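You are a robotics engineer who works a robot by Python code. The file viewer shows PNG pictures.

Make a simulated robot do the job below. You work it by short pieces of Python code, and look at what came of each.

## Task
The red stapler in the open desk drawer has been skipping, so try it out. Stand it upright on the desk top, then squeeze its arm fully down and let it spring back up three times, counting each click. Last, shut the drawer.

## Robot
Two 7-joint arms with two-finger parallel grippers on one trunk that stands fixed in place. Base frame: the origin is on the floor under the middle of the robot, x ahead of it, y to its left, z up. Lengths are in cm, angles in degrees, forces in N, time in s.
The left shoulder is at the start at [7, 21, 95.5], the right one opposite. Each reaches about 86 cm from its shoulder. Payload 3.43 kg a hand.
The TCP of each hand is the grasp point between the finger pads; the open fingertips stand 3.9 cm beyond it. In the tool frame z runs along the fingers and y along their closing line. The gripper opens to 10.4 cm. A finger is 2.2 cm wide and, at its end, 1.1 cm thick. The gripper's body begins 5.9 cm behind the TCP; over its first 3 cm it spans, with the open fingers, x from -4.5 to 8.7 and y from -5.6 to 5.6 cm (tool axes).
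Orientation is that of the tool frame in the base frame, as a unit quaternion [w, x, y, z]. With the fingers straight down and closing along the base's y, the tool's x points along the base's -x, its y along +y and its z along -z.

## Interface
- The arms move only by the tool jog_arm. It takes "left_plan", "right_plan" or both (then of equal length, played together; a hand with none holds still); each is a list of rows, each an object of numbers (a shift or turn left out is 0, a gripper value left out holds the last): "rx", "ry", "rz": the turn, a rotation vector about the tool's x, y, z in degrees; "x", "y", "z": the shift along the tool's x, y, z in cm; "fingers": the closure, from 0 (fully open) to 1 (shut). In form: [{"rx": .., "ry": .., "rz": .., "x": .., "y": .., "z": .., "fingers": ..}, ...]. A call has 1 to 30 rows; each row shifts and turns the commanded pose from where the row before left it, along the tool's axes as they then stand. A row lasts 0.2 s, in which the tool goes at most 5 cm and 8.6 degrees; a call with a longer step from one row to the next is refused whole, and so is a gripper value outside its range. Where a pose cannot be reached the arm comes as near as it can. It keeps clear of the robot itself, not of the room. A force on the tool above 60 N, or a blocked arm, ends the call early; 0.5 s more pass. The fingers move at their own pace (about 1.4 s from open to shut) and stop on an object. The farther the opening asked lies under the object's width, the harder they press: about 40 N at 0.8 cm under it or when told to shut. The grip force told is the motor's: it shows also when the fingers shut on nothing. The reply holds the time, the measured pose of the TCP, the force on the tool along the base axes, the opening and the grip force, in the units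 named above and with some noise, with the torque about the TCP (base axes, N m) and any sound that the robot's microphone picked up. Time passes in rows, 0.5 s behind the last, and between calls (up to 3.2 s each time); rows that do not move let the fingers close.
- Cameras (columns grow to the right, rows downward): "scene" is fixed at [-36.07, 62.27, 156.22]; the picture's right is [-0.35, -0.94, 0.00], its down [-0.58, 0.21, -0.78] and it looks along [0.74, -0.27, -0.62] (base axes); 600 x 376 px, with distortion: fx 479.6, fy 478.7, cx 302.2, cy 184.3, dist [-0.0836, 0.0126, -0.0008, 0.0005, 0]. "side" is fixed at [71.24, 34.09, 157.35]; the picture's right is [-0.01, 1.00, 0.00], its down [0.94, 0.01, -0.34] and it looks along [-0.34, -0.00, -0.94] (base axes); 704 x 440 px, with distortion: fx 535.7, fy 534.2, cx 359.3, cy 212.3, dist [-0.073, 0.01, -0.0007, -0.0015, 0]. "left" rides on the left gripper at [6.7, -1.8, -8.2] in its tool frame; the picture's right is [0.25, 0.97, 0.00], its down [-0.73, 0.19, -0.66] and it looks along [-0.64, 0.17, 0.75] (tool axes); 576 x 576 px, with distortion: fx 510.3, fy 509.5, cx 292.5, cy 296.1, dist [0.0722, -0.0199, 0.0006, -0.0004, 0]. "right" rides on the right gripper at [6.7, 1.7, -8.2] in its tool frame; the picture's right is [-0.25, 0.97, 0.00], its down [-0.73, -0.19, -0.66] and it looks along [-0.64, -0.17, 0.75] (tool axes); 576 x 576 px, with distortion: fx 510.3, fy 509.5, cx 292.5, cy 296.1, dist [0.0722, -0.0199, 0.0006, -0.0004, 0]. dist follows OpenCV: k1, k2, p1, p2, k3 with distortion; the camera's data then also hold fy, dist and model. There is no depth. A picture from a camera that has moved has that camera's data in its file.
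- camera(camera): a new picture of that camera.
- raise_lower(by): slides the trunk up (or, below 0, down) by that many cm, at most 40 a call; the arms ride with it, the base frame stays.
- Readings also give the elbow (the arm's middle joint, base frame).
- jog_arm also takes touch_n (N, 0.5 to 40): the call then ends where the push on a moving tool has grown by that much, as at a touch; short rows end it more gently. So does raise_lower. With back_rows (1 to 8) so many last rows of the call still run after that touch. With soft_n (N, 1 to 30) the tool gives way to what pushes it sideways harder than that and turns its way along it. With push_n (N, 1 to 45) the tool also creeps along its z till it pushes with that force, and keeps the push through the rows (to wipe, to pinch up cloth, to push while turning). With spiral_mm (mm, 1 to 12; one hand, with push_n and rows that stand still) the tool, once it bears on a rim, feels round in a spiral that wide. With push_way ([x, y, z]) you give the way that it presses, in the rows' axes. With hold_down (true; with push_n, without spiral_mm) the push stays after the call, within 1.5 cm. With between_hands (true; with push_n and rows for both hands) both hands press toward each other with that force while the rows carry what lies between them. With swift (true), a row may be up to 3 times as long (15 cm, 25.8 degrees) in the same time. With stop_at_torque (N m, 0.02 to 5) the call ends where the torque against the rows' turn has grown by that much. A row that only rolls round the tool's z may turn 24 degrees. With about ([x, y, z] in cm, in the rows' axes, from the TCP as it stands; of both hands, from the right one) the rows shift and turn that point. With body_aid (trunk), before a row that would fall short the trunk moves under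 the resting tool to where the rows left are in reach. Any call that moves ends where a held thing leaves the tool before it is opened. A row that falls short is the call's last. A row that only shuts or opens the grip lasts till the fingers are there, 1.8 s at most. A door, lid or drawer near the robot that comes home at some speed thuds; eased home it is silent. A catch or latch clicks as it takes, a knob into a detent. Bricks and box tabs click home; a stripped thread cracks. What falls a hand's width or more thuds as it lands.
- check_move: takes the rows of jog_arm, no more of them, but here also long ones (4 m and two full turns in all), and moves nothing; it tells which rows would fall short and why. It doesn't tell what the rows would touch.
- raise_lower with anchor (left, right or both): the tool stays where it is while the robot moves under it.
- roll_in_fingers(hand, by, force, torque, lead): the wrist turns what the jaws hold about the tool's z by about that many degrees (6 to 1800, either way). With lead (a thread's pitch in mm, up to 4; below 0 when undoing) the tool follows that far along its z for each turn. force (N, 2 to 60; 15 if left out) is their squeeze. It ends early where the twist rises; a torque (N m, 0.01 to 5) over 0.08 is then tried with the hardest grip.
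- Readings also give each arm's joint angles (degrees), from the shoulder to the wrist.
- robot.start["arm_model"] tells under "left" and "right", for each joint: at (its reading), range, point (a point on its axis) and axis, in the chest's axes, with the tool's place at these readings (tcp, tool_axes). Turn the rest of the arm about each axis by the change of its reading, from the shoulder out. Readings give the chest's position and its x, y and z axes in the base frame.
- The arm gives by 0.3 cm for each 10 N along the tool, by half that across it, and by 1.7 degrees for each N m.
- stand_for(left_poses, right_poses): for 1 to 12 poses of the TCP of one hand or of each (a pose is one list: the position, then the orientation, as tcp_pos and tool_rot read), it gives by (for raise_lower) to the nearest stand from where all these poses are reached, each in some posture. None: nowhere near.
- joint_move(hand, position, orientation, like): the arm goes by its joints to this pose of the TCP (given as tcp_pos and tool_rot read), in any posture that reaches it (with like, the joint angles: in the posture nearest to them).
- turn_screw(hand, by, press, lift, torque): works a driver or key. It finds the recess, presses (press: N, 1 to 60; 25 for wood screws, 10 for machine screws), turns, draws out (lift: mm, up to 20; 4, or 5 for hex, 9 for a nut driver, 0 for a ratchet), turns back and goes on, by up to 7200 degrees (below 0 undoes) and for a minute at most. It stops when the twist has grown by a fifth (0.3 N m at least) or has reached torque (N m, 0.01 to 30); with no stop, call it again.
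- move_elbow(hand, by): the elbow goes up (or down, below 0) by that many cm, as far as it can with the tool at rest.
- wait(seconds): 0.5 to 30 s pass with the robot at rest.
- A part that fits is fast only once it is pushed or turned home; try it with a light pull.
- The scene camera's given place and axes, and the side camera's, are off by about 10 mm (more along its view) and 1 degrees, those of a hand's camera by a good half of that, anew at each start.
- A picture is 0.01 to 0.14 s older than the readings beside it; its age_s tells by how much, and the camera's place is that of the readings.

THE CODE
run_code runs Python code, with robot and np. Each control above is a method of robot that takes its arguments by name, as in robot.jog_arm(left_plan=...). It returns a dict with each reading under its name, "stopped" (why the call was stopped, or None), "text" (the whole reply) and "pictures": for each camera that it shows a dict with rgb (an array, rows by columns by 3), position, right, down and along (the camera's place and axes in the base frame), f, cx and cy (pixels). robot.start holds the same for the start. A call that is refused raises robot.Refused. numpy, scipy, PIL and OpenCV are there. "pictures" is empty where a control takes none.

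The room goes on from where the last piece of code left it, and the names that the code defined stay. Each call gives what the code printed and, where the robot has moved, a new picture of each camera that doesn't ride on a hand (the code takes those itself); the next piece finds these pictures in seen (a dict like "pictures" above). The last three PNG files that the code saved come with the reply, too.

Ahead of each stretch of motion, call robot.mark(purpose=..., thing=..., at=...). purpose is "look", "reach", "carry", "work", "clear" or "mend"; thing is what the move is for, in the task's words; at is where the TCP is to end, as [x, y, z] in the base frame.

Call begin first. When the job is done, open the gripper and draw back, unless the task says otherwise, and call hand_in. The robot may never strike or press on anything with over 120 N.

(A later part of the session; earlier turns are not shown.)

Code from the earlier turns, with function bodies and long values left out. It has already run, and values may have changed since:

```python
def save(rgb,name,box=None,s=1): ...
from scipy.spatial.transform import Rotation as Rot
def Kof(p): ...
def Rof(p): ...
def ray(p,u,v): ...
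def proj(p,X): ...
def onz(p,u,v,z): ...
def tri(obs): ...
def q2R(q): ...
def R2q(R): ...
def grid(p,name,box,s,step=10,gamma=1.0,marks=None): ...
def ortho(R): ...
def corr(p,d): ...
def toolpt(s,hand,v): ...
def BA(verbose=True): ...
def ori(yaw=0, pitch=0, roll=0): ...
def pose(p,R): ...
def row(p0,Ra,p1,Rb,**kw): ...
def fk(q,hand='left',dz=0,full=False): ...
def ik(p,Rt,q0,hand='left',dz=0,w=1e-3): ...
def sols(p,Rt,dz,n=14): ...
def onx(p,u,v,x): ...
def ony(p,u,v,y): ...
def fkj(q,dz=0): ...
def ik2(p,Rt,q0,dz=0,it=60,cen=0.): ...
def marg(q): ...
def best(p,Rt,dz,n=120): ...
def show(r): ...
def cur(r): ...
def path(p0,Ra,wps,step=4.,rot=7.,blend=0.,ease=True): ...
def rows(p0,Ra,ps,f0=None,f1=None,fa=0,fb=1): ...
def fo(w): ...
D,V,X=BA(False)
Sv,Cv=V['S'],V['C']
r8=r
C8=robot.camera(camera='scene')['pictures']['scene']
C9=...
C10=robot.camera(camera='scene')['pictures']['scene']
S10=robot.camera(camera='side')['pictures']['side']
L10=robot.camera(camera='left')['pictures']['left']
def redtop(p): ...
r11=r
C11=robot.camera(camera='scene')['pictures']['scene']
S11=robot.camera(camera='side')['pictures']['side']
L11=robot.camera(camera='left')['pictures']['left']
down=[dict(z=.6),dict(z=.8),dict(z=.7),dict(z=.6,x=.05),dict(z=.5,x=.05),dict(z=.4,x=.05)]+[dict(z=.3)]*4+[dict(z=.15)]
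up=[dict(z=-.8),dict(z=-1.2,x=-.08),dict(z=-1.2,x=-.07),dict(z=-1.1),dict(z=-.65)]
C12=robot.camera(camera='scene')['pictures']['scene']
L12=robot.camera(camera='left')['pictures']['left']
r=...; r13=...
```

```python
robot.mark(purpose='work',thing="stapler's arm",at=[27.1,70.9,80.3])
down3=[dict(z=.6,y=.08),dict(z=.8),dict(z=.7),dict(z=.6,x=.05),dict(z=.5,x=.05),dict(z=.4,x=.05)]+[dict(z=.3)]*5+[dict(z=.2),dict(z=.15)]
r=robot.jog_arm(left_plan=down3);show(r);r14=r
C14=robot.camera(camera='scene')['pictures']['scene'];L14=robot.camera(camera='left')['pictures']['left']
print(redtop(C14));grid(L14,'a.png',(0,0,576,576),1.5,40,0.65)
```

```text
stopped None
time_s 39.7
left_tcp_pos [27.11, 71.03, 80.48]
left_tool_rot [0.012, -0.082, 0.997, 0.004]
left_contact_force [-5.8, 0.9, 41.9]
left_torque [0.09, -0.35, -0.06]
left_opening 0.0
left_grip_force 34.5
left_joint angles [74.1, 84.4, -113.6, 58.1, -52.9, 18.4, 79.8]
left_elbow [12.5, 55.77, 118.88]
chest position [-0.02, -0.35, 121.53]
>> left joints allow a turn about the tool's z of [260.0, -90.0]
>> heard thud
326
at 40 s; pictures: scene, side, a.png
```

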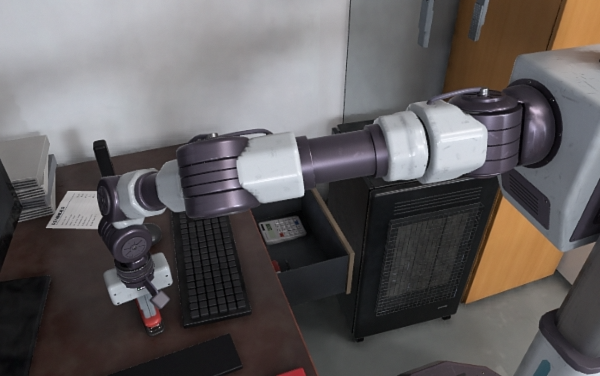

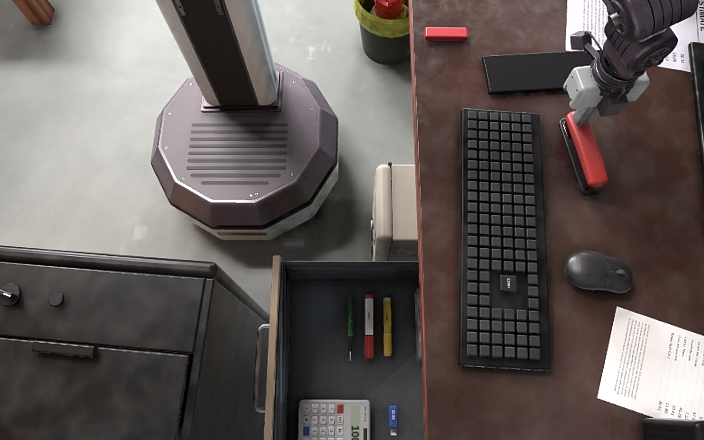

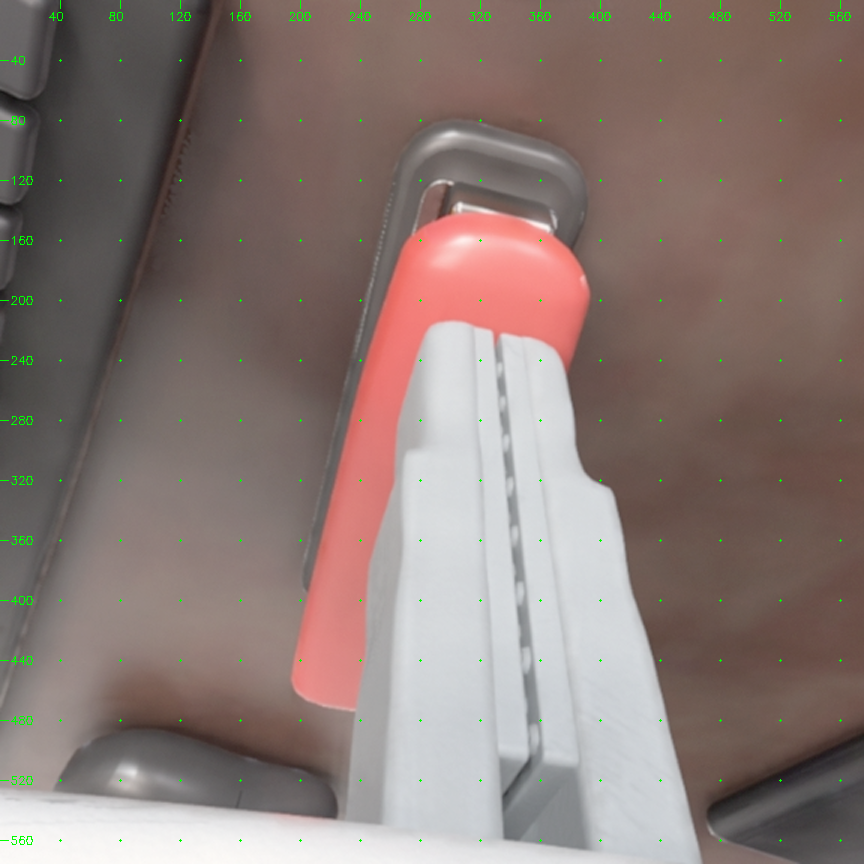

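```python
print('heater',[onz(Sv,u,v,73) for u,v in[(217,270),(194,438),(212,261),(0,245)]])
print('heater side bottom',onz(Sv,268,318,5))
def boxd(P,lo,hi): 
    return np.linalg.norm(np.maximum(0,np.maximum(np.array(lo)-P,P-np.array(hi))),axis=1)
gb=np.array([[x,y,z] for x in(-2.4,2.4) for y in(-6,-3,0,3,6) for z in(-5.9,-8.5,-11)]+[[-4.5,y,z] for y in(-1.6,1.6) for z in(-6,-11)]+[[9,-2,-9],[7,-4,-9],[7,0,-9],[7,-2,-6.5]])
def body(q,dz):
    T,Rq,pts,J=fkj(q,dz)
    S_=[(pts[1]+(pts[3]-pts[1])*a,6) for a in(.3,.5,.7)]+[(pts[3],7.5)]+[(pts[3]+(pts[4]-pts[3])*a,4.5) for a in(.35,.65)]+[(pts[4],6),(pts[5],5.5),(pts[6],4)]
    Pn=np.vstack([[s[0] for s in S_],T+gb@Rq.T]);rad=np.r_[[s[1] for s in S_],np.zeros(len(gb))]
    return Pn,rad
def clear(q,dz,s):
    Pn,rad=body(q,dz)
    B={'desk':([-20,43.2,70.5],[93,120,73.7]),'kb':([22,49,73],[68,66,76.5]),'ped':([43,46.3,0],[90,120,71]),'heat':([50,-35,0],[85,10.6,73.6]),
       'drawer':([45.6,16.9+s,40],[87,60,58]),'rhand':([28,-.5,95+dz],[42,13,128+dz])}
    return {k:round(float((boxd(Pn,*b)-rad).min()),1) for k,b in B.items()}
def ori2(yaw,pitch,tilt): # tilt>0: fingers lean toward +y
    return Rot.from_euler('x',tilt,degrees=True).as_matrix()@Rot.from_euler('y',-pitch,degrees=True).as_matrix()@ori(yaw)
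def settle(p,Rt,q,dz,n=6):
    for _ in range(n): q,e=ik2(np.array(p,float),Rt,q,dz,cen=6)
    return q,e
qs=np.array([86,27,-120,66,-60,10,142.])
for dz in (0,8,14):
  for nm,tip,o,s in [('s',[50,15.8,54.5],(0,10,5),0),('s',[49.5,15.8,54.5],(0,20,15),0),('s',[49.5,15.8,54.5],(-20,25,20),0),('s',[49.5,15.8,54.5],(-20,28,35),0),
                 ('e',[50,45.8,54.5],(0,20,40),29.7),('e',[50,45.8,54.5],(-20,25,40),29.7),('e',[50,45.8,54.5],(-20,10,42),29.7)]:
    Rt=ori2(*o);p=np.array(tip)-3.9*Rt[:,2];q,e=settle(p,Rt,qs,dz)
    print(dz,nm,o,np.round(q),round(e,1),round(marg(q)),fkj(q,dz)[2][3],clear(q,dz,s))
```

```text
heater [array([52.21, 10.44, 73.  ]), array([77.88,  9.01, 73.  ]), array([50.71,  9.49, 73.  ]), array([ 48.24, -27.07,  73.  ])]
heater side bottom [50.57  7.85  5.  ]
0 s (0, 10, 5) [  91.   24. -115.  105.  -69.  -16.  169.] 0.0 3 [40.56 33.07 94.78] {'desk': 15.9, 'kb': 16.8, 'ped': 19.8, 'heat': 0.0, 'drawer': 6.0, 'rhand': 4.6}
0 s (0, 20, 15) [ 78.  26. -99. 105. -84. -33. 162.] 3.5 0 [39.43 33.88 88.07] {'desk': 9.6, 'kb': 11.5, 'ped': 13.9, 'heat': 0.4, 'drawer': 4.4, 'rhand': 6.2}
0 s (-20, 25, 20) [  87.   13. -118.  109.  -84.  -33.  165.] 1.5 0 [42.13 26.49 92.47] {'desk': 17.6, 'kb': 20.1, 'ped': 21.7, 'heat': 0.5, 'drawer': 5.1, 'rhand': 4.5}
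0 s (-20, 28, 35) [  91.   -4. -133.   99.  -84.  -22.  167.] 2.7 0 [42.33 16.19 93.81] {'desk': 25.8, 'kb': 29.1, 'ped': 29.9, 'heat': 0.0, 'drawer': 5.7, 'rhand': -4.1}
0 e (0, 20, 40) [  90.   41. -133.  103.  -77.  -45.  155.] 0.0 7 [35.29 42.6  93.46] {'desk': 2.4, 'kb': 8.4, 'ped': 1.3, 'heat': 13.6, 'drawer': 6.3, 'rhand': 13.1}
0 e (-20, 25, 40) [  89.   44. -132.  106.  -75.  -53.  134.] 0.0 9 [34.15 43.95 92.85] {'desk': 1.9, 'kb': 7.9, 'ped': 1.2, 'heat': 14.9, 'drawer': 6.3, 'rhand': 13.6}
0 e (-20, 10, 42) [  92.   33. -137.   94.  -78.  -30.  135.] 0.0 6 [37.95 38.66 94.27] {'desk': 2.5, 'kb': 8.3, 'ped': 2.1, 'heat': 10.7, 'drawer': 7.4, 'rhand': 11.7}
8 s (0, 10, 5) [  79.   24. -112.   94.  -65.  -24.  160.] 0.0 12 [39.79 32.65 95.61] {'desk': 16.8, 'kb': 17.7, 'ped': 20.8, 'heat': 0.0, 'drawer': 6.0, 'rhand': 8.9}
8 s (0, 20, 15) [  72.   18. -108.   97.  -82.  -42.  172.] 0.0 0 [39.71 29.17 91.78] {'desk': 15.4, 'kb': 17.5, 'ped': 19.6, 'heat': 0.8, 'drawer': 5.7, 'rhand': 8.0}
8 s (-20, 25, 20) [  80.    7. -128.   99.  -75.  -39.  166.] 0.0 6 [41.76 23.   95.61] {'desk': 22.3, 'kb': 24.8, 'ped': 26.4, 'heat': 1.3, 'drawer': 5.7, 'rhand': 4.3}
8 s (-20, 28, 35) [  78.   -8. -138.   87.  -84.  -32.  172.] 0.4 0 [40.7  14.12 93.91] {'desk': 27.5, 'kb': 31.5, 'ped': 30.1, 'heat': 0.7, 'drawer': 6.0, 'rhand': 1.0}
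8 e (0, 20, 40) [  76.   40. -126.   90.  -67.  -51.  144.] 0.0 17 [34.36 42.1  94.66] {'desk': 2.4, 'kb': 8.4, 'ped': 1.3, 'heat': 14.9, 'drawer': 6.3, 'rhand': 13.3}
8 e (-20, 25, 40) [  74.   44. -125.   94.  -61.  -59.  119.] 0.0 22 [32.85 43.76 94.26] {'desk': 1.9, 'kb': 7.9, 'ped': 1.2, 'heat': 16.6, 'drawer': 6.3, 'rhand': 14.0}
8 e (-20, 10, 42) [  78.   32. -130.   80.  -73.  -36.  128.] 0.0 11 [37.31 37.8  95.05] {'desk': 2.5, 'kb': 8.3, 'ped': 2.1, 'heat': 11.6, 'drawer': 7.4, 'rhand': 11.7}
14 s (0, 10, 5) [  72.   21. -115.   85.  -57.  -25.  153.] 0.0 19 [39.01 31.39 97.63] {'desk': 19.2, 'kb': 20.0, 'ped': 23.3, 'heat': 0.0, 'drawer': 6.0, 'rhand': 9.1}
14 s (0, 20, 15) [  66.   17. -110.   87.  -70.  -46.  161.] 0.0 11 [38.28 28.68 94.12] {'desk': 17.6, 'kb': 19.4, 'ped': 21.9, 'heat': 0.8, 'drawer': 5.7, 'rhand': 8.8}
14 s (-20, 25, 20) [  70.    9. -125.   87.  -70.  -46.  154.] 0.0 14 [39.85 23.92 95.83] {'desk': 21.9, 'kb': 24.2, 'ped': 26.1, 'heat': 1.3, 'drawer': 5.7, 'rhand': 6.3}
14 s (-20, 28, 35) [  66.   -5. -132.   73.  -83.  -43.  161.] 0.0 1 [38.38 15.52 93.35] {'desk': 26.4, 'kb': 30.0, 'ped': 30.1, 'heat': 0.9, 'drawer': 6.2, 'rhand': 4.6}
14 e (0, 20, 40) [  67.   38. -124.   79.  -55.  -52.  134.] 0.0 23 [33.72 40.62 96.33] {'desk': 2.4, 'kb': 8.4, 'ped': 1.3, 'heat': 15.8, 'drawer': 6.3, 'rhand': 13.3}
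14 e (-20, 25, 40) [  66.   40. -126.   83.  -47.  -58.  109.] 0.0 21 [32.56 42.11 96.33] {'desk': 1.9, 'kb': 7.9, 'ped': 1.2, 'heat': 17.6, 'drawer': 6.3, 'rhand': 13.8}
14 e (-20, 10, 42) [  68.   30. -126.   68.  -65.  -39.  119.] 0.0 19 [36.23 36.31 95.93] {'desk': 2.5, 'kb': 8.3, 'ped': 2.1, 'heat': 12.3, 'drawer': 7.4, 'rhand': 11.9}
at 40 s; pictures: none, as the robot has not moved
```

```python
import itertools
def ev(tip,o,s,dz):
    Rt=ori2(*o);p=np.array(tip)-3.9*Rt[:,2];q,e=settle(p,Rt,qs,dz,4)
    c=clear(q,dz,s);return q,e,c
for dz in (12,18,26):
    out=[]
    for yaw,pit,til in itertools.product((-45,-25,0),(20,30,40),(-8,0,10)):
        q,e,c=ev([50,15.3,54.5],(yaw,pit,til),0,dz)
        if e<.1 and marg(q)>8: out.append((min(c.values()),(yaw,pit,til),np.round(q),round(marg(q)),c))
    for o in sorted(out,key=lambda a:-a[0])[:4]:print('S',dz,o)
    out=[]
    for yaw,pit,til in itertools.product((-35,-15,5),(20,30,40),(50,60,68)):
        q,e,c=ev([50,45.8,54],(yaw,pit,til),29.7,dz)
        if e<.1 and marg(q)>8: out.append((min(c.values()),(yaw,pit,til),np.round(q),round(marg(q)),c))
    for o in sorted(out,key=lambda a:-a[0])[:6]:print('E',dz,o)
```

```text
S 12 (4.3, (0, 40, 0), array([  66.,   31., -127.,  105.,  -10.,  -65.,  130.]), 20, {'desk': 12.7, 'kb': 12.7, 'ped': 17.5, 'heat': 4.3, 'drawer': 4.5, 'rhand': 12.4})
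S 12 (4.1, (0, 40, -8), array([  61.,   38., -124.,  106.,    7.,  -57.,  115.]), 23, {'desk': 10.6, 'kb': 9.8, 'ped': 16.5, 'heat': 4.5, 'drawer': 4.1, 'rhand': 13.8})
S 12 (4.0, (-45, 40, -8), array([  62.,   37., -125.,  106.,    7.,  -57.,   71.]), 22, {'desk': 10.9, 'kb': 10.2, 'ped': 16.7, 'heat': 5.1, 'drawer': 4.0, 'rhand': 13.7})
S 12 (4.0, (-45, 40, 0), array([  70.,   28., -133.,  105.,  -12.,  -65.,   93.]), 14, {'desk': 14.6, 'kb': 14.9, 'ped': 19.0, 'heat': 4.0, 'drawer': 4.3, 'rhand': 11.6})
E 12 (5.7, (-35, 40, 68), array([  54.,   26., -130.,   67.,  -68.,  -84.,  111.]), 16, {'desk': 8.0, 'kb': 10.2, 'ped': 5.7, 'heat': 13.1, 'drawer': 6.9, 'rhand': 12.8})
E 12 (5.3, (-35, 30, 60), array([  59.,   27., -127.,   70.,  -73.,  -71.,  115.]), 11, {'desk': 6.8, 'kb': 11.4, 'ped': 5.3, 'heat': 10.5, 'drawer': 7.0, 'rhand': 12.3})
E 12 (4.7, (-35, 40, 60), array([  60.,   29., -136.,   76.,  -60.,  -79.,  111.]), 11, {'desk': 6.7, 'kb': 10.6, 'ped': 4.7, 'heat': 14.6, 'drawer': 6.4, 'rhand': 12.7})
E 12 (4.6, (-15, 40, 68), array([  54.,   26., -130.,   67.,  -68.,  -83.,  131.]), 16, {'desk': 7.9, 'kb': 10.3, 'ped': 4.6, 'heat': 13.0, 'drawer': 6.5, 'rhand': 12.8})
E 12 (4.3, (-15, 30, 60), array([  59.,   26., -128.,   70.,  -73.,  -70.,  136.]), 11, {'desk': 6.6, 'kb': 11.7, 'ped': 4.3, 'heat': 10.4, 'drawer': 6.7, 'rhand': 12.2})
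E 12 (3.9, (-35, 20, 50), array([  67.,   28., -129.,   74.,  -69.,  -53.,  113.]), 15, {'desk': 4.7, 'kb': 10.3, 'ped': 3.9, 'heat': 10.2, 'drawer': 7.0, 'rhand': 11.9})
S 18 (4.3, (0, 40, 0), array([  58.,   28., -128.,   93.,    4.,  -60.,  120.]), 19, {'desk': 15.0, 'kb': 15.2, 'ped': 20.2, 'heat': 4.3, 'drawer': 4.5, 'rhand': 12.6})
S 18 (4.1, (0, 40, -8), array([  54.,   33., -125.,   93.,   14.,  -51.,  112.]), 22, {'desk': 12.4, 'kb': 13.0, 'ped': 18.9, 'heat': 4.5, 'drawer': 4.1, 'rhand': 13.7})
S 18 (4.0, (-45, 40, -8), array([  55.,   33., -126.,   93.,   14.,  -51.,   68.]), 21, {'desk': 12.4, 'kb': 13.2, 'ped': 18.9, 'heat': 5.1, 'drawer': 4.0, 'rhand': 13.7})
S 18 (4.0, (-45, 40, 0), array([  59.,   28., -130.,   93.,    3.,  -60.,   77.]), 17, {'desk': 15.4, 'kb': 15.6, 'ped': 20.5, 'heat': 4.0, 'drawer': 4.3, 'rhand': 12.5})
E 18 (6.7, (-35, 20, 68), array([  46.,    9., -128.,   25.,  -59.,  -55.,   93.]), 19, {'desk': 8.1, 'kb': 13.7, 'ped': 7.1, 'heat': 6.7, 'drawer': 8.3, 'rhand': 11.9})
E 18 (6.4, (-15, 20, 68), array([  46.,    8., -129.,   25.,  -59.,  -54.,  114.]), 18, {'desk': 7.9, 'kb': 13.3, 'ped': 6.4, 'heat': 6.7, 'drawer': 8.0, 'rhand': 11.9})
E 18 (6.3, (-35, 30, 68), array([  47.,   15., -131.,   42.,  -56.,  -66.,   98.]), 16, {'desk': 8.1, 'kb': 13.5, 'ped': 6.3, 'heat': 10.2, 'drawer': 7.6, 'rhand': 12.4})
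E 18 (6.0, (5, 20, 68), array([  46.,    8., -129.,   25.,  -59.,  -54.,  134.]), 18, {'desk': 8.2, 'kb': 13.7, 'ped': 6.0, 'heat': 6.7, 'drawer': 7.8, 'rhand': 11.9})
E 18 (5.8, (-35, 20, 60), array([  52.,   16., -128.,   44.,  -61.,  -54.,  101.]), 19, {'desk': 6.7, 'kb': 12.1, 'ped': 5.8, 'heat': 8.2, 'drawer': 7.7, 'rhand': 11.8})
E 18 (5.7, (-35, 40, 68), array([  48.,   20., -138.,   51.,  -45.,  -75.,   96.]), 9, {'desk': 8.0, 'kb': 13.2, 'ped': 5.7, 'heat': 14.6, 'drawer': 6.9, 'rhand': 12.9})
S 26 (4.3, (0, 40, 0), array([  48.,   22., -129.,   73.,   10.,  -50.,  118.]), 18, {'desk': 17.2, 'kb': 19.6, 'ped': 22.4, 'heat': 4.3, 'drawer': 4.5, 'rhand': 13.0})
S 26 (4.1, (0, 40, -8), array([  46.,   25., -126.,   72.,   18.,  -42.,  115.]), 21, {'desk': 14.4, 'kb': 18.0, 'ped': 20.2, 'heat': 4.5, 'drawer': 4.1, 'rhand': 13.7})
S 26 (4.0, (-45, 40, -8), array([  46.,   25., -126.,   72.,   18.,  -42.,   70.]), 21, {'desk': 14.4, 'kb': 18.0, 'ped': 20.2, 'heat': 5.1, 'drawer': 4.0, 'rhand': 13.7})
S 26 (4.0, (-45, 40, 0), array([  48.,   21., -129.,   73.,   10.,  -50.,   73.]), 18, {'desk': 17.2, 'kb': 19.7, 'ped': 22.4, 'heat': 4.0, 'drawer': 4.3, 'rhand': 12.9})
E 26 (5.3, (-35, 30, 60), array([  34.,   13., -119.,   18.,  -13.,  -55.,   59.]), 16, {'desk': 6.8, 'kb': 12.0, 'ped': 5.3, 'heat': 15.5, 'drawer': 7.0, 'rhand': 14.1})
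E 26 (4.7, (-35, 40, 60), array([  34.,   15., -135.,   24.,  -11.,  -57.,   71.]), 12, {'desk': 6.7, 'kb': 11.9, 'ped': 4.7, 'heat': 19.0, 'drawer': 6.4, 'rhand': 14.5})
E 26 (4.3, (-15, 30, 60), array([  34.,   13., -119.,   18.,  -13.,  -55.,   79.]), 16, {'desk': 6.6, 'kb': 11.7, 'ped': 4.3, 'heat': 15.5, 'drawer': 6.7, 'rhand': 14.1})
E 26 (3.9, (-35, 20, 50), array([  43.,   13., -129.,   24.,  -38.,  -39.,   85.]), 18, {'desk': 4.7, 'kb': 10.3, 'ped': 3.9, 'heat': 11.8, 'drawer': 7.0, 'rhand': 12.7})
E 26 (3.7, (5, 30, 60), array([  34.,   13., -119.,   18.,  -13.,  -55.,   99.]), 16, {'desk': 6.9, 'kb': 12.2, 'ped': 3.7, 'heat': 15.5, 'drawer': 6.6, 'rhand': 14.1})
E 26 (3.5, (-35, 30, 50), array([  44.,   20., -132.,   39.,  -26.,  -52.,   84.]), 15, {'desk': 4.8, 'kb': 10.3, 'ped': 3.5, 'heat': 16.0, 'drawer': 6.4, 'rhand': 13.4})
at 40 s; pictures: none, as the robot has not moved
```

```python
Rc=Rot.from_matrix([cur(x)[1] for x in (r8,r11,r13)]).mean().as_matrix()
pc=(cur(r11)[0]+cur(r13)[0])/2+Rc@np.array([sum(a.get(k,0) for a in down3) for k in 'xyz'])
print(pc)
def tp(tip,o): Rt=ori2(*o);return (np.array(tip,float)-3.9*Rt[:,2],Rt)
pre=tp([50.5,14.1,55.3],(-5,38,8))
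ups=[(pc+np.array([.1,0,h]),Rc) for h in (.8,2,3.4,5,7)]
app=path(ups[-1][0],Rc,[([28.5,69.5,88],Rc),([39,43,85],ori2(3,15,2)),([43.5,16,69],ori2(-5,36,7)),([45,13.8,63.5],pre[1]),pre],step=4.2,blend=2.5)
plA=rows(pc,Rc,ups+app)
def pushpose(y):
    a=np.clip((y-16)/(41-16),0,1);a=a*a*(3-2*a)*.5+a*.5
    return tp([50.5,y,55.3],(-5-13*a,38-2*a,8+50*a))
ys=[15,16.2,17.8,19.8,22,24.2,26.4,28.6,30.8,33,35.2,37.4,39.4,41,42.2,43]
pp=[pushpose(y) for y in ys]
print(len(plA),robot.check_move(left_plan=plA)['text'])
allp=(ups+app)[4::2]+[pre]+pp[1::2]+[pushpose(48)]
print(len(allp),robot.check_move(left_plan=rows(pc,Rc,allp))['text'])
q=np.array(r14['left_joint angles'])
for i,(p,Rt) in enumerate(ups+app+pp+[pushpose(46)]):
    q,e=ik2(p,Rt,q,26,cen=3);tip=p+3.9*Rt[:,2]
    s=max(0,tip[1]+1.1-16.9) if i>=len(plA) else 0
    print(np.round(tip,1),np.round(q),round(e,1),clear(q,26,s))
```

```text
[27.2  71.03 78.67]
25 every row is in reach
21 every row is in reach
[27.3 71.  75.6] [  73.   83. -114.   57.  -53.   19.   80.] 0.0 {'desk': 11.7, 'kb': 8.9, 'ped': 18.2, 'heat': 59.4, 'drawer': 31.7, 'rhand': 20.5}
[27.3 71.  76.8] [  76.   84. -113.   57.  -56.   18.   78.] 0.0 {'desk': 12.9, 'kb': 10.1, 'ped': 19.2, 'heat': 59.6, 'drawer': 32.7, 'rhand': 20.6}
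[27.3 71.  78.2] [  79.   85. -112.   58.  -60.   16.   77.] 0.0 {'desk': 14.3, 'kb': 11.5, 'ped': 20.3, 'heat': 60.0, 'drawer': 34.0, 'rhand': 20.8}
[27.3 71.  79.8] [  82.   87. -111.   59.  -64.   14.   75.] 0.0 {'desk': 15.9, 'kb': 13.1, 'ped': 21.7, 'heat': 60.4, 'drawer': 35.4, 'rhand': 20.9}
[27.3 71.  81.8] [  85.   88. -109.   60.  -69.   12.   73.] 0.0 {'desk': 17.9, 'kb': 15.1, 'ped': 23.5, 'heat': 60.6, 'drawer': 37.2, 'rhand': 21.1}
[27.9 70.1 82.6] [  87.   89. -108.   63.  -72.    9.   75.] 0.0 {'desk': 18.7, 'kb': 15.9, 'ped': 23.9, 'heat': 60.1, 'drawer': 37.6, 'rhand': 21.2}
[29.2 67.8 83.6] [  89.   90. -106.   70.  -73.    6.   80.] 0.0 {'desk': 19.6, 'kb': 16.8, 'ped': 24.4, 'heat': 58.0, 'drawer': 37.9, 'rhand': 21.4}
[30.9 64.1 83.5] [  90.   92. -105.   82.  -71.    2.   88.] 0.0 {'desk': 19.4, 'kb': 16.6, 'ped': 24.0, 'heat': 54.3, 'drawer': 37.3, 'rhand': 21.7}
[32.5 60.3 83.1] [  89.   93. -106.   92.  -68.   -1.   96.] 0.0 {'desk': 18.9, 'kb': 16.1, 'ped': 23.4, 'heat': 50.4, 'drawer': 36.6, 'rhand': 21.8}
[34.2 56.5 82.7] [  89.   92. -106.  100.  -65.   -5.  103.] 0.0 {'desk': 18.3, 'kb': 15.5, 'ped': 22.7, 'heat': 46.5, 'drawer': 36.0, 'rhand': 21.7}
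[35.8 52.7 82.2] [  88.   90. -107.  106.  -63.   -9.  109.] 0.0 {'desk': 17.6, 'kb': 14.8, 'ped': 22.1, 'heat': 42.7, 'drawer': 35.3, 'rhand': 21.4}
[37.5 48.9 81.8] [  87.   87. -108.  112.  -60.  -14.  116.] 0.0 {'desk': 16.9, 'kb': 14.3, 'ped': 21.5, 'heat': 38.9, 'drawer': 34.6, 'rhand': 21.0}
[39.1 45.2 81.3] [  86.   83. -109.  116.  -58.  -19.  122.] 0.0 {'desk': 16.0, 'kb': 13.9, 'ped': 20.8, 'heat': 35.1, 'drawer': 33.9, 'rhand': 20.4}
[40.3 41.5 80.2] [  84.   78. -110.  120.  -55.  -25.  127.] 0.0 {'desk': 15.0, 'kb': 12.7, 'ped': 19.7, 'heat': 31.2, 'drawer': 32.3, 'rhand': 19.6}
[41.1 38.  78.3] [  80.   73. -112.  122.  -50.  -34.  130.] 0.0 {'desk': 13.3, 'kb': 11.9, 'ped': 17.9, 'heat': 27.2, 'drawer': 30.1, 'rhand': 18.8}
[41.9 34.6 76.2] [  76.   66. -114.  122.  -46.  -42.  133.] 0.0 {'desk': 11.6, 'kb': 12.3, 'ped': 16.7, 'heat': 23.2, 'drawer': 27.7, 'rhand': 17.8}
[42.6 31.1 74.2] [  72.   60. -114.  121.  -43.  -49.  135.] 0.0 {'desk': 11.2, 'kb': 14.0, 'ped': 16.6, 'heat': 19.3, 'drawer': 25.4, 'rhand': 16.7}
[43.4 27.6 72.2] [  68.   53. -115.  119.  -41.  -56.  136.] 0.0 {'desk': 12.3, 'kb': 16.5, 'ped': 17.4, 'heat': 15.7, 'drawer': 23.0, 'rhand': 15.7}
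[44.1 24.1 70.2] [  65.   46. -115.  116.  -38.  -62.  136.] 0.0 {'desk': 14.5, 'kb': 19.6, 'ped': 19.2, 'heat': 12.3, 'drawer': 20.7, 'rhand': 14.7}
[44.9 20.6 68.3] [  62.   39. -116.  112.  -35.  -67.  135.] 0.0 {'desk': 17.4, 'kb': 23.0, 'ped': 21.6, 'heat': 9.7, 'drawer': 18.5, 'rhand': 13.8}
[45.7 17.4 66. ] [  60.   32. -120.  106.  -28.  -70.  132.] 0.0 {'desk': 20.5, 'kb': 22.7, 'ped': 24.1, 'heat': 7.9, 'drawer': 16.4, 'rhand': 12.9}
[46.7 15.4 63. ] [  59.   25. -124.   97.  -21.  -69.  130.] 0.0 {'desk': 22.6, 'kb': 22.8, 'ped': 26.0, 'heat': 6.0, 'drawer': 13.3, 'rhand': 12.1}
[48.2 14.4 59.4] [  57.   20. -129.   87.  -15.  -65.  129.] 0.0 {'desk': 22.6, 'kb': 23.1, 'ped': 26.8, 'heat': 4.5, 'drawer': 9.7, 'rhand': 11.6}
[49.7 14.1 56.7] [  54.   17. -130.   78.  -12.  -59.  128.] 0.0 {'desk': 22.2, 'kb': 23.2, 'ped': 27.0, 'heat': 3.0, 'drawer': 6.6, 'rhand': 11.5}
[50.5 14.1 55.3] [  53.   15. -130.   72.  -10.  -56.  126.] 0.0 {'desk': 21.9, 'kb': 23.2, 'ped': 27.0, 'heat': 2.2, 'drawer': 5.0, 'rhand': 11.5}
[50.5 15.  55.3] [  53.   16. -130.   73.   -9.  -56.  125.] 0.0 {'desk': 21.6, 'kb': 22.8, 'ped': 26.1, 'heat': 2.4, 'drawer': 5.0, 'rhand': 11.7}
[50.5 16.2 55.3] [  53.   18. -131.   74.   -7.  -55.  124.] 0.0 {'desk': 20.5, 'kb': 22.3, 'ped': 24.9, 'heat': 3.0, 'drawer': 5.0, 'rhand': 11.9}
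[50.5 17.8 55.3] [  53.   19. -130.   74.   -8.  -56.  122.] 0.0 {'desk': 19.7, 'kb': 22.0, 'ped': 23.6, 'heat': 4.0, 'drawer': 5.0, 'rhand': 12.0}
[50.5 19.8 55.3] [  53.   20. -130.   73.   -9.  -57.  120.] 0.0 {'desk': 18.9, 'kb': 21.6, 'ped': 22.0, 'heat': 4.3, 'drawer': 5.1, 'rhand': 12.2}
[50.5 22.  55.3] [  52.   20. -129.   72.  -12.  -59.  118.] 0.0 {'desk': 18.4, 'kb': 21.4, 'ped': 20.4, 'heat': 5.1, 'drawer': 5.3, 'rhand': 12.3}
[50.5 24.2 55.3] [  52.   20. -129.   71.  -16.  -61.  116.] 0.0 {'desk': 17.1, 'kb': 21.1, 'ped': 18.9, 'heat': 6.2, 'drawer': 5.4, 'rhand': 12.4}
[50.5 26.4 55.3] [  51.   20. -128.   68.  -19.  -63.  114.] 0.0 {'desk': 15.7, 'kb': 20.9, 'ped': 17.6, 'heat': 7.6, 'drawer': 5.5, 'rhand': 12.4}
[50.5 28.6 55.3] [  50.   19. -127.   65.  -22.  -64.  111.] 0.0 {'desk': 14.4, 'kb': 20.7, 'ped': 16.3, 'heat': 9.2, 'drawer': 5.7, 'rhand': 12.5}
[50.5 30.8 55.3] [  48.   19. -127.   61.  -25.  -66.  109.] 0.0 {'desk': 13.2, 'kb': 19.5, 'ped': 15.1, 'heat': 10.6, 'drawer': 6.0, 'rhand': 12.6}
[50.5 33.  55.3] [  47.   17. -127.   56.  -27.  -67.  106.] 0.0 {'desk': 12.0, 'kb': 18.3, 'ped': 13.8, 'heat': 10.5, 'drawer': 6.2, 'rhand': 12.7}
[50.5 35.2 55.3] [  45.   16. -128.   51.  -28.  -67.  104.] 0.0 {'desk': 10.9, 'kb': 17.1, 'ped': 12.5, 'heat': 10.8, 'drawer': 6.5, 'rhand': 12.8}
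[50.5 37.4 55.3] [  43.   15. -129.   46.  -28.  -66.  101.] 0.0 {'desk': 9.7, 'kb': 15.9, 'ped': 11.1, 'heat': 11.3, 'drawer': 6.7, 'rhand': 12.9}
[50.5 39.4 55.3] [  42.   15. -130.   41.  -27.  -65.   98.] 0.0 {'desk': 8.6, 'kb': 14.8, 'ped': 9.6, 'heat': 12.1, 'drawer': 6.8, 'rhand': 13.1}
[50.5 41.  55.3] [  41.   14. -130.   37.  -26.  -64.   96.] 0.0 {'desk': 7.8, 'kb': 13.8, 'ped': 8.4, 'heat': 13.0, 'drawer': 7.0, 'rhand': 13.3}
[50.5 42.2 55.3] [  41.   16. -131.   37.  -24.  -63.   96.] 0.0 {'desk': 7.0, 'kb': 12.8, 'ped': 7.2, 'heat': 14.0, 'drawer': 7.0, 'rhand': 13.4}
[50.5 43.  55.3] [  41.   16. -131.   37.  -23.  -63.   95.] 0.0 {'desk': 6.6, 'kb': 12.2, 'ped': 6.4, 'heat': 14.6, 'drawer': 7.0, 'rhand': 13.5}
[50.5 46.  55.3] [  40.   18. -133.   36.  -19.  -60.   94.] 0.0 {'desk': 5.0, 'kb': 10.2, 'ped': 3.4, 'heat': 17.1, 'drawer': 7.0, 'rhand': 13.8}
at 40 s; pictures: scene, side
```

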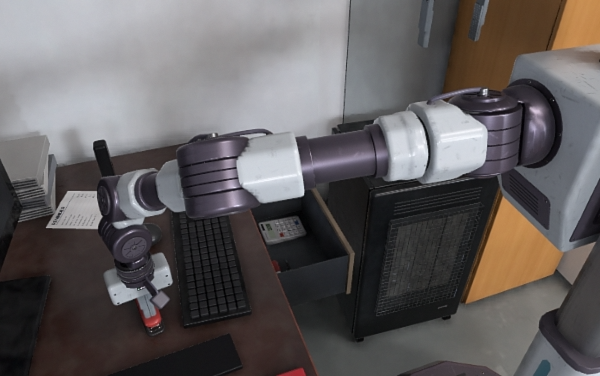

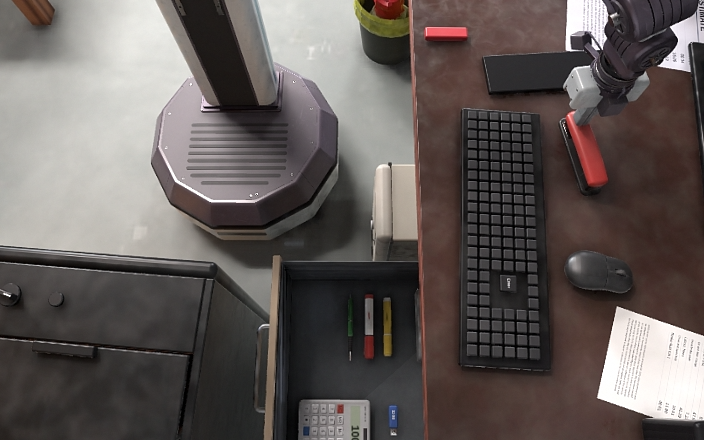

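```python
pre=tp([50,14.2,55.3],(-5,38,8))
app=path(ups[-1][0],Rc,[([28.5,69.5,88],Rc),([39,43,85],ori2(3,15,2)),([43.3,17,69.5],ori2(-5,36,7)),([44.8,14.0,63.5],pre[1])],step=4.2,blend=2.5)
plA=rows(pc,Rc,ups+app)
robot.mark(purpose='reach',thing='desk drawer',at=[float(a) for a in pre[0]])
r=robot.jog_arm(left_plan=plA);show(r);r15=r
C15=robot.camera(camera='scene')['pictures']['scene'];L15=robot.camera(camera='left')['pictures']['left'];S15=robot.camera(camera='side')['pictures']['side']
print(redtop(C15));grid(L15,'a.png',(0,0,576,576),1.5,40,0.65);grid(S15,'b.png',(150,150,400,380),4,20,0.7)
```

```text
stopped None
time_s 45.6
left_tcp_pos [44.99, 13.81, 63.41]
left_tool_rot [0.322, 0.06, 0.941, 0.08]
left_contact_force [-0.5, -0.3, -0.5]
left_torque [0.0, 0.02, 0.01]
left_opening 0.0
left_grip_force 38.6
left_joint angles [56.7, 20.8, -127.3, 90.6, -16.6, -67.9, 129.9]
left_elbow [34.28, 31.34, 101.16]
chest position [0.41, 0.18, 121.49]
>> left joints allow a turn about the tool's z of [340.0, -190.0]
319
at 46 s; pictures: scene, side, a.png, b.png
```

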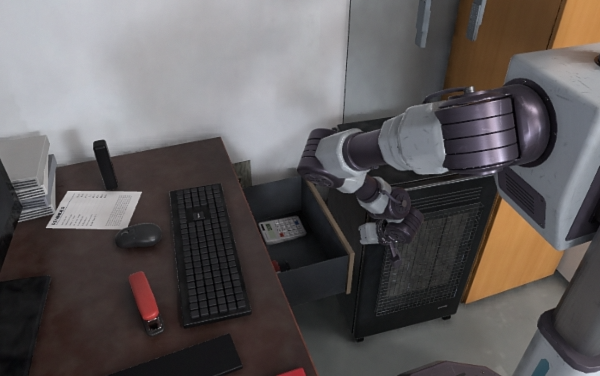

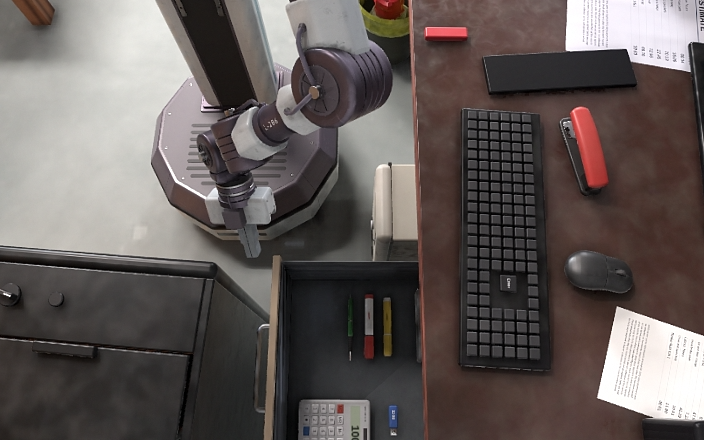

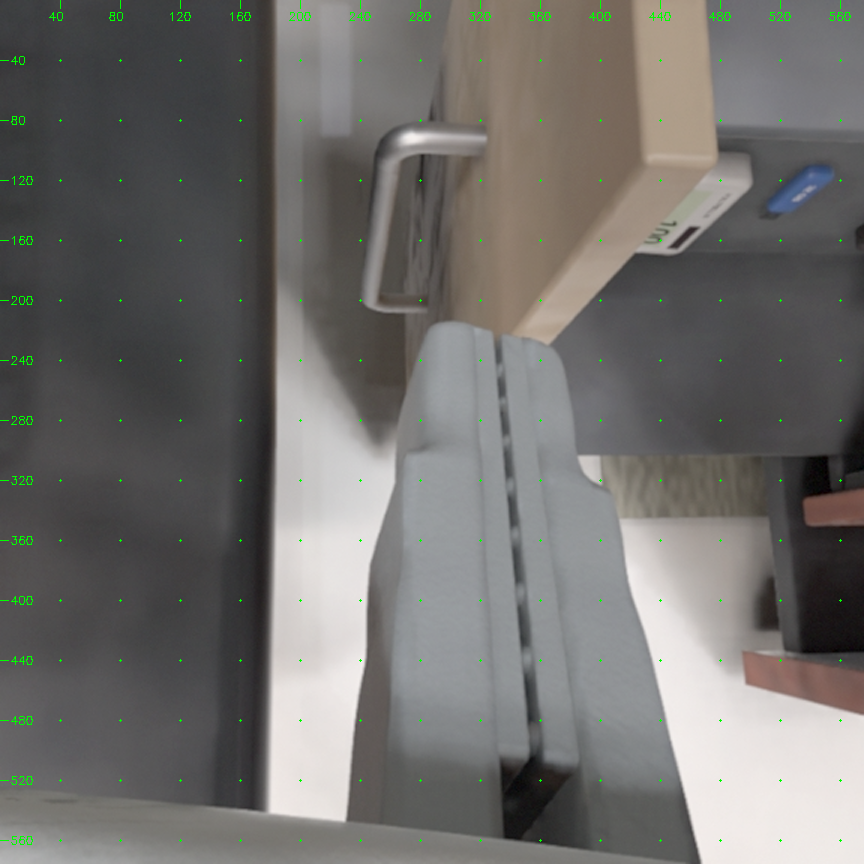

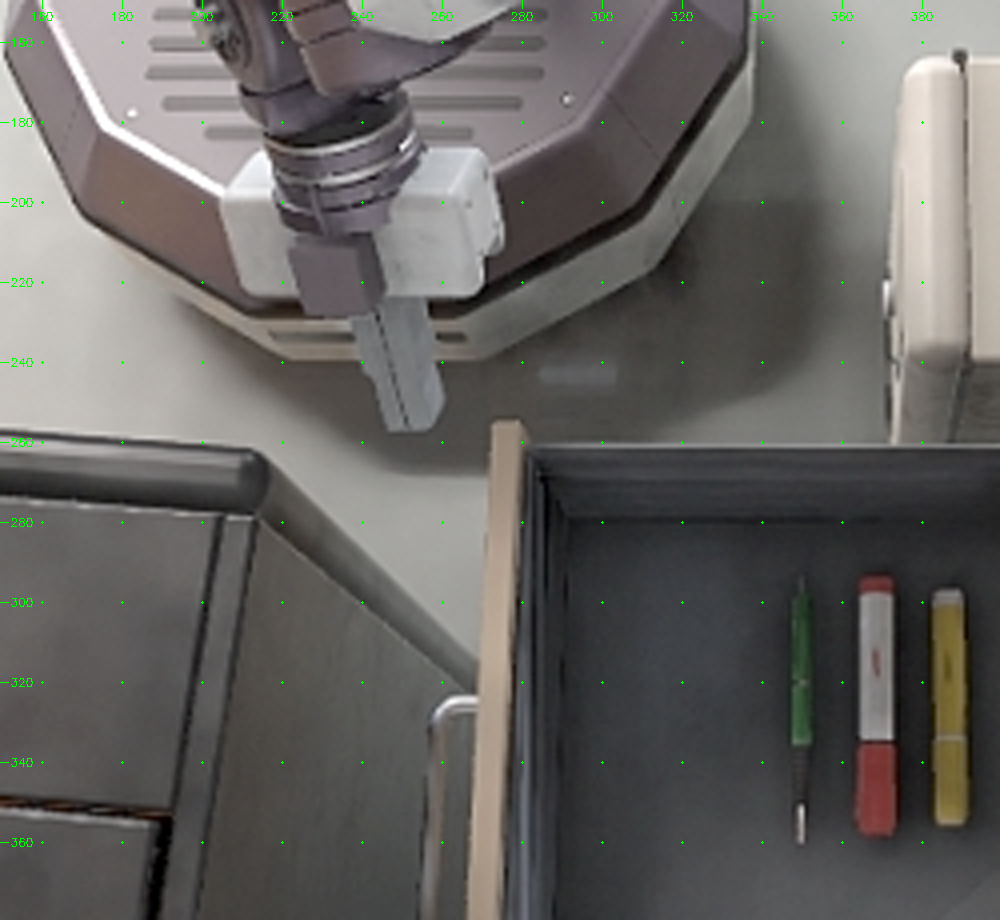

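```python
V15=corr(L15,D['left'])
cn,e=tri([(V15,429,108),(Sv,272.6,254.6),(Cv,353.8,252.6)]);print('front corner',cn,e)
print('pedestal top far corner',tri([(V15,535.5,332),(V['L1'],328,409)]),tri([(V15,537,349.5),(V['L1'],328.5,420)]))
def pushpose(y):
    a=np.clip((y-16)/(41-16),0,1);a=a*a*(3-2*a)*.5+a*.5
    return tp([50+.5*a,y,55.2],(-5-13*a,38-2*a,8+50*a))
p0,Ra=cur(r15)
ys=[15.6,16.4,17.6,19.4,21.5,23.7,25.9,28.1,30.3,32.5,34.7,36.8,38.7,40.3,41.6,42.5]
ps=[tp([47.9,14.2,59.3],(-5,38,8)),tp([48.9,14.2,57.4],(-5,38,8)),tp([49.7,14.3,55.9],(-5,38,8)),tp([50,14.8,55.2],(-5,38,8))]+[pushpose(y) for y in ys]
pl=rows(p0,Ra,ps);ck=robot.check_move(left_plan=pl+rows(*ps[-1],[pushpose(47.5)]))['text'];print(ck)
if ck.startswith('every row') and abs(cn[1]-16.9)<.6:
    robot.mark(purpose='work',thing='desk drawer',at=[float(a) for a in pushpose(45.8)[0]])
    r=robot.jog_arm(left_plan=pl);show(r);r16=r
    L16=robot.camera(camera='left')['pictures']['left'];R16=robot.camera(camera='right')['pictures']['right']
    grid(L16,'a.png',(0,0,576,576),1.5,40,0.65);grid(R16,'b.png',(0,0,576,576),1.5,40,0.65)
```

```text
front corner [45.68 16.93 57.93] [array([ 0.4, -2.1]), array([ 0.2, -0. ]), array([ 0.1, -0.2])]
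pedestal top far corner (array([87.85, 46.68, 59.9 ]), [array([-0.9,  0.2]), array([ 0.7, -0.2])]) (array([87.41, 46.38, 61.88]), [array([-0.5,  0.1]), array([ 0.4, -0.1])])
every row is in reach
stopped None
time_s 50.1
left_tcp_pos [48.44, 40.13, 57.24]
left_tool_rot [0.197, 0.282, 0.797, 0.497]
left_contact_force [0.8, -1.5, 0.6]
left_torque [0.02, 0.01, -0.05]
left_opening 0.0
left_grip_force 38.6
left_joint angles [41.7, 16.9, -131.7, 39.6, -23.7, -64.2, 95.6]
left_elbow [29.01, 29.19, 94.31]
chest position [0.39, 0.2, 121.47]
>> left joints allow a turn about the tool's z of [290.0, -280.0]
at 50 s; pictures: scene, side, a.png, b.png
```

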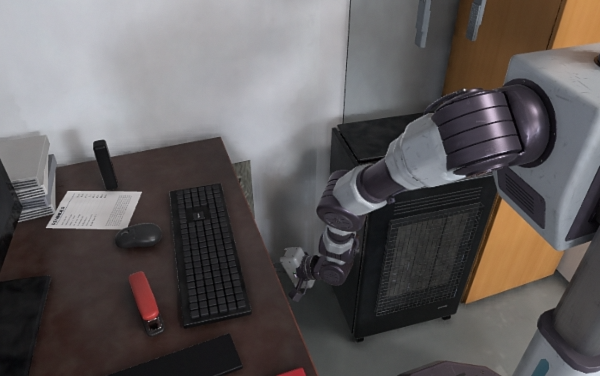

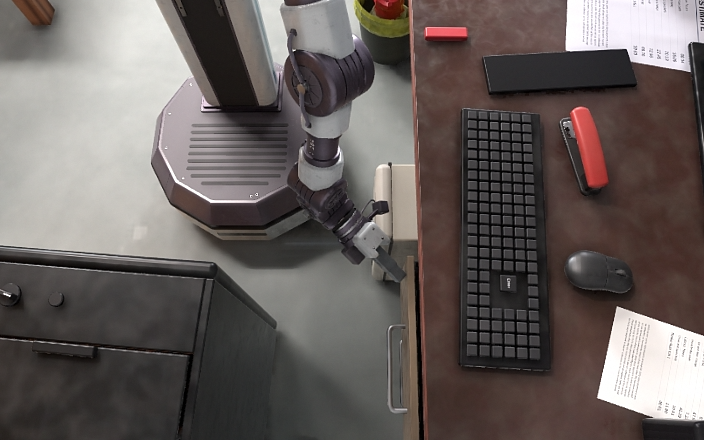

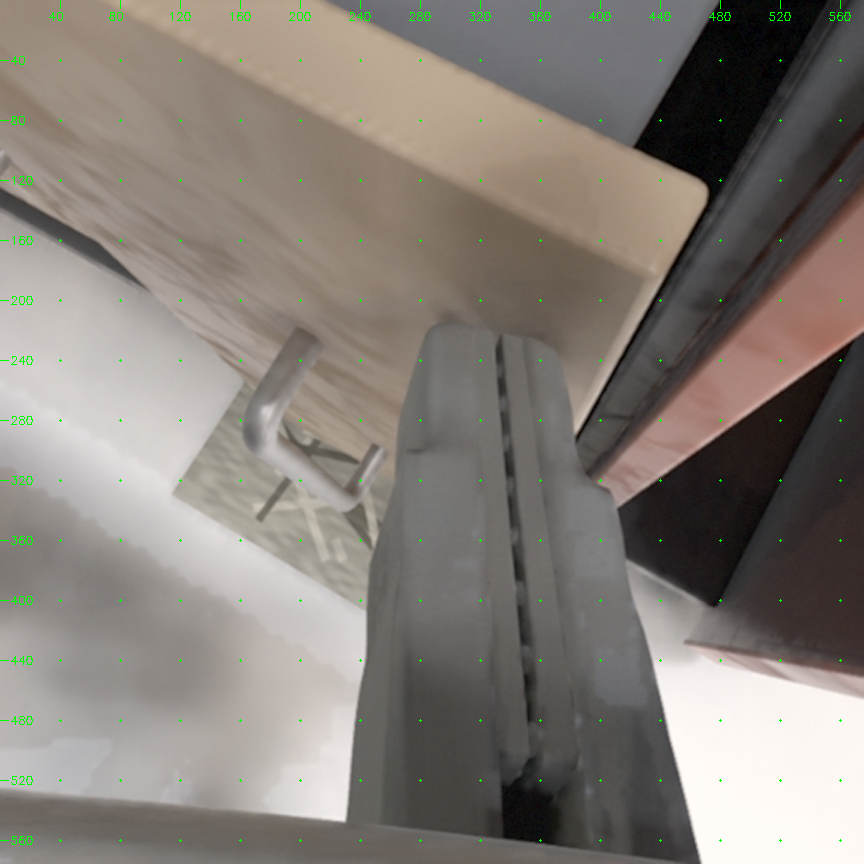

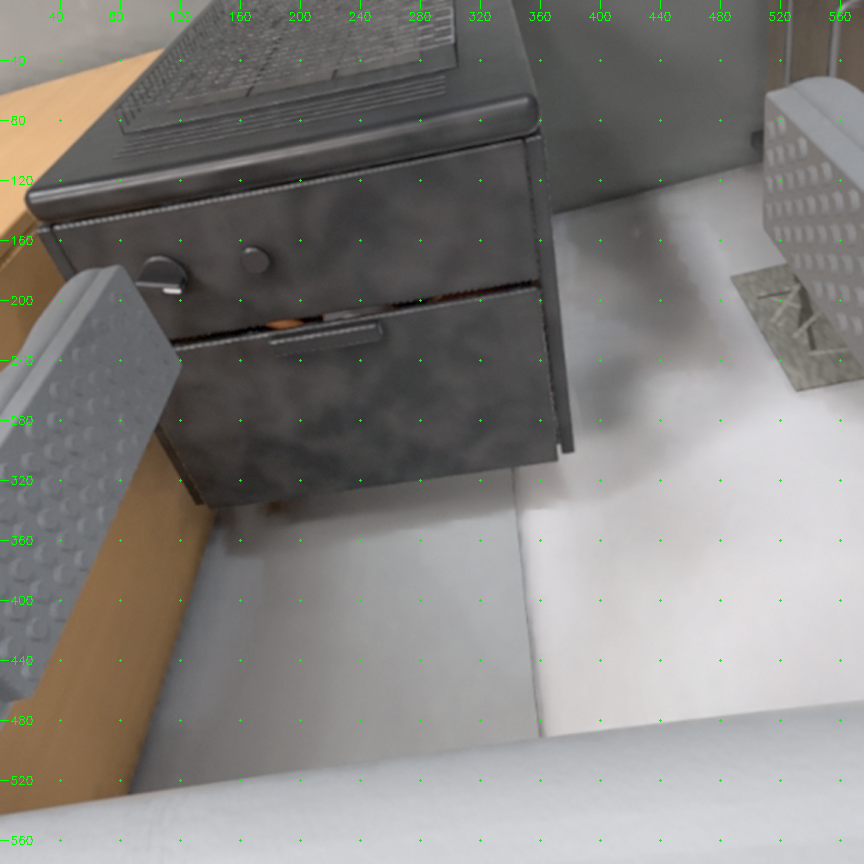

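```python
p0,Ra=cur(r16)
ps=[(p0+np.array([0,d,0]),Ra) for d in np.cumsum([.45]*4+[.25]*13)]
robot.mark(purpose='work',thing='desk drawer',at=[float(p0[0]),float(p0[1]+3.1),float(p0[2])])
r=robot.jog_arm(left_plan=rows(p0,Ra,ps),touch_n=12);show(r);r17=r
L17=robot.camera(camera='left')['pictures']['left'];S17=robot.camera(camera='side')['pictures']['side']
grid(L17,'a.png',(0,0,576,576),1.5,40,0.65);grid(S17,'b.png',(340,220,460,440),5,20,0.6)
```

```text
stopped None
time_s 53.8
left_tcp_pos [48.45, 44.59, 57.01]
left_tool_rot [0.198, 0.283, 0.798, 0.494]
left_contact_force [0.9, -10.8, -1.4]
left_torque [-0.02, 0.06, -0.09]
left_opening 0.0
left_grip_force 39.1
left_joint angles [40.5, 21.1, -132.2, 37.6, -14.2, -60.2, 88.9]
left_elbow [27.39, 31.56, 94.63]
chest position [0.39, 0.01, 121.44]
>> left joints allow a turn about the tool's z of [280.0, -170.0]
>> heard thud
at 54 s; pictures: scene, side, a.png, b.png
```

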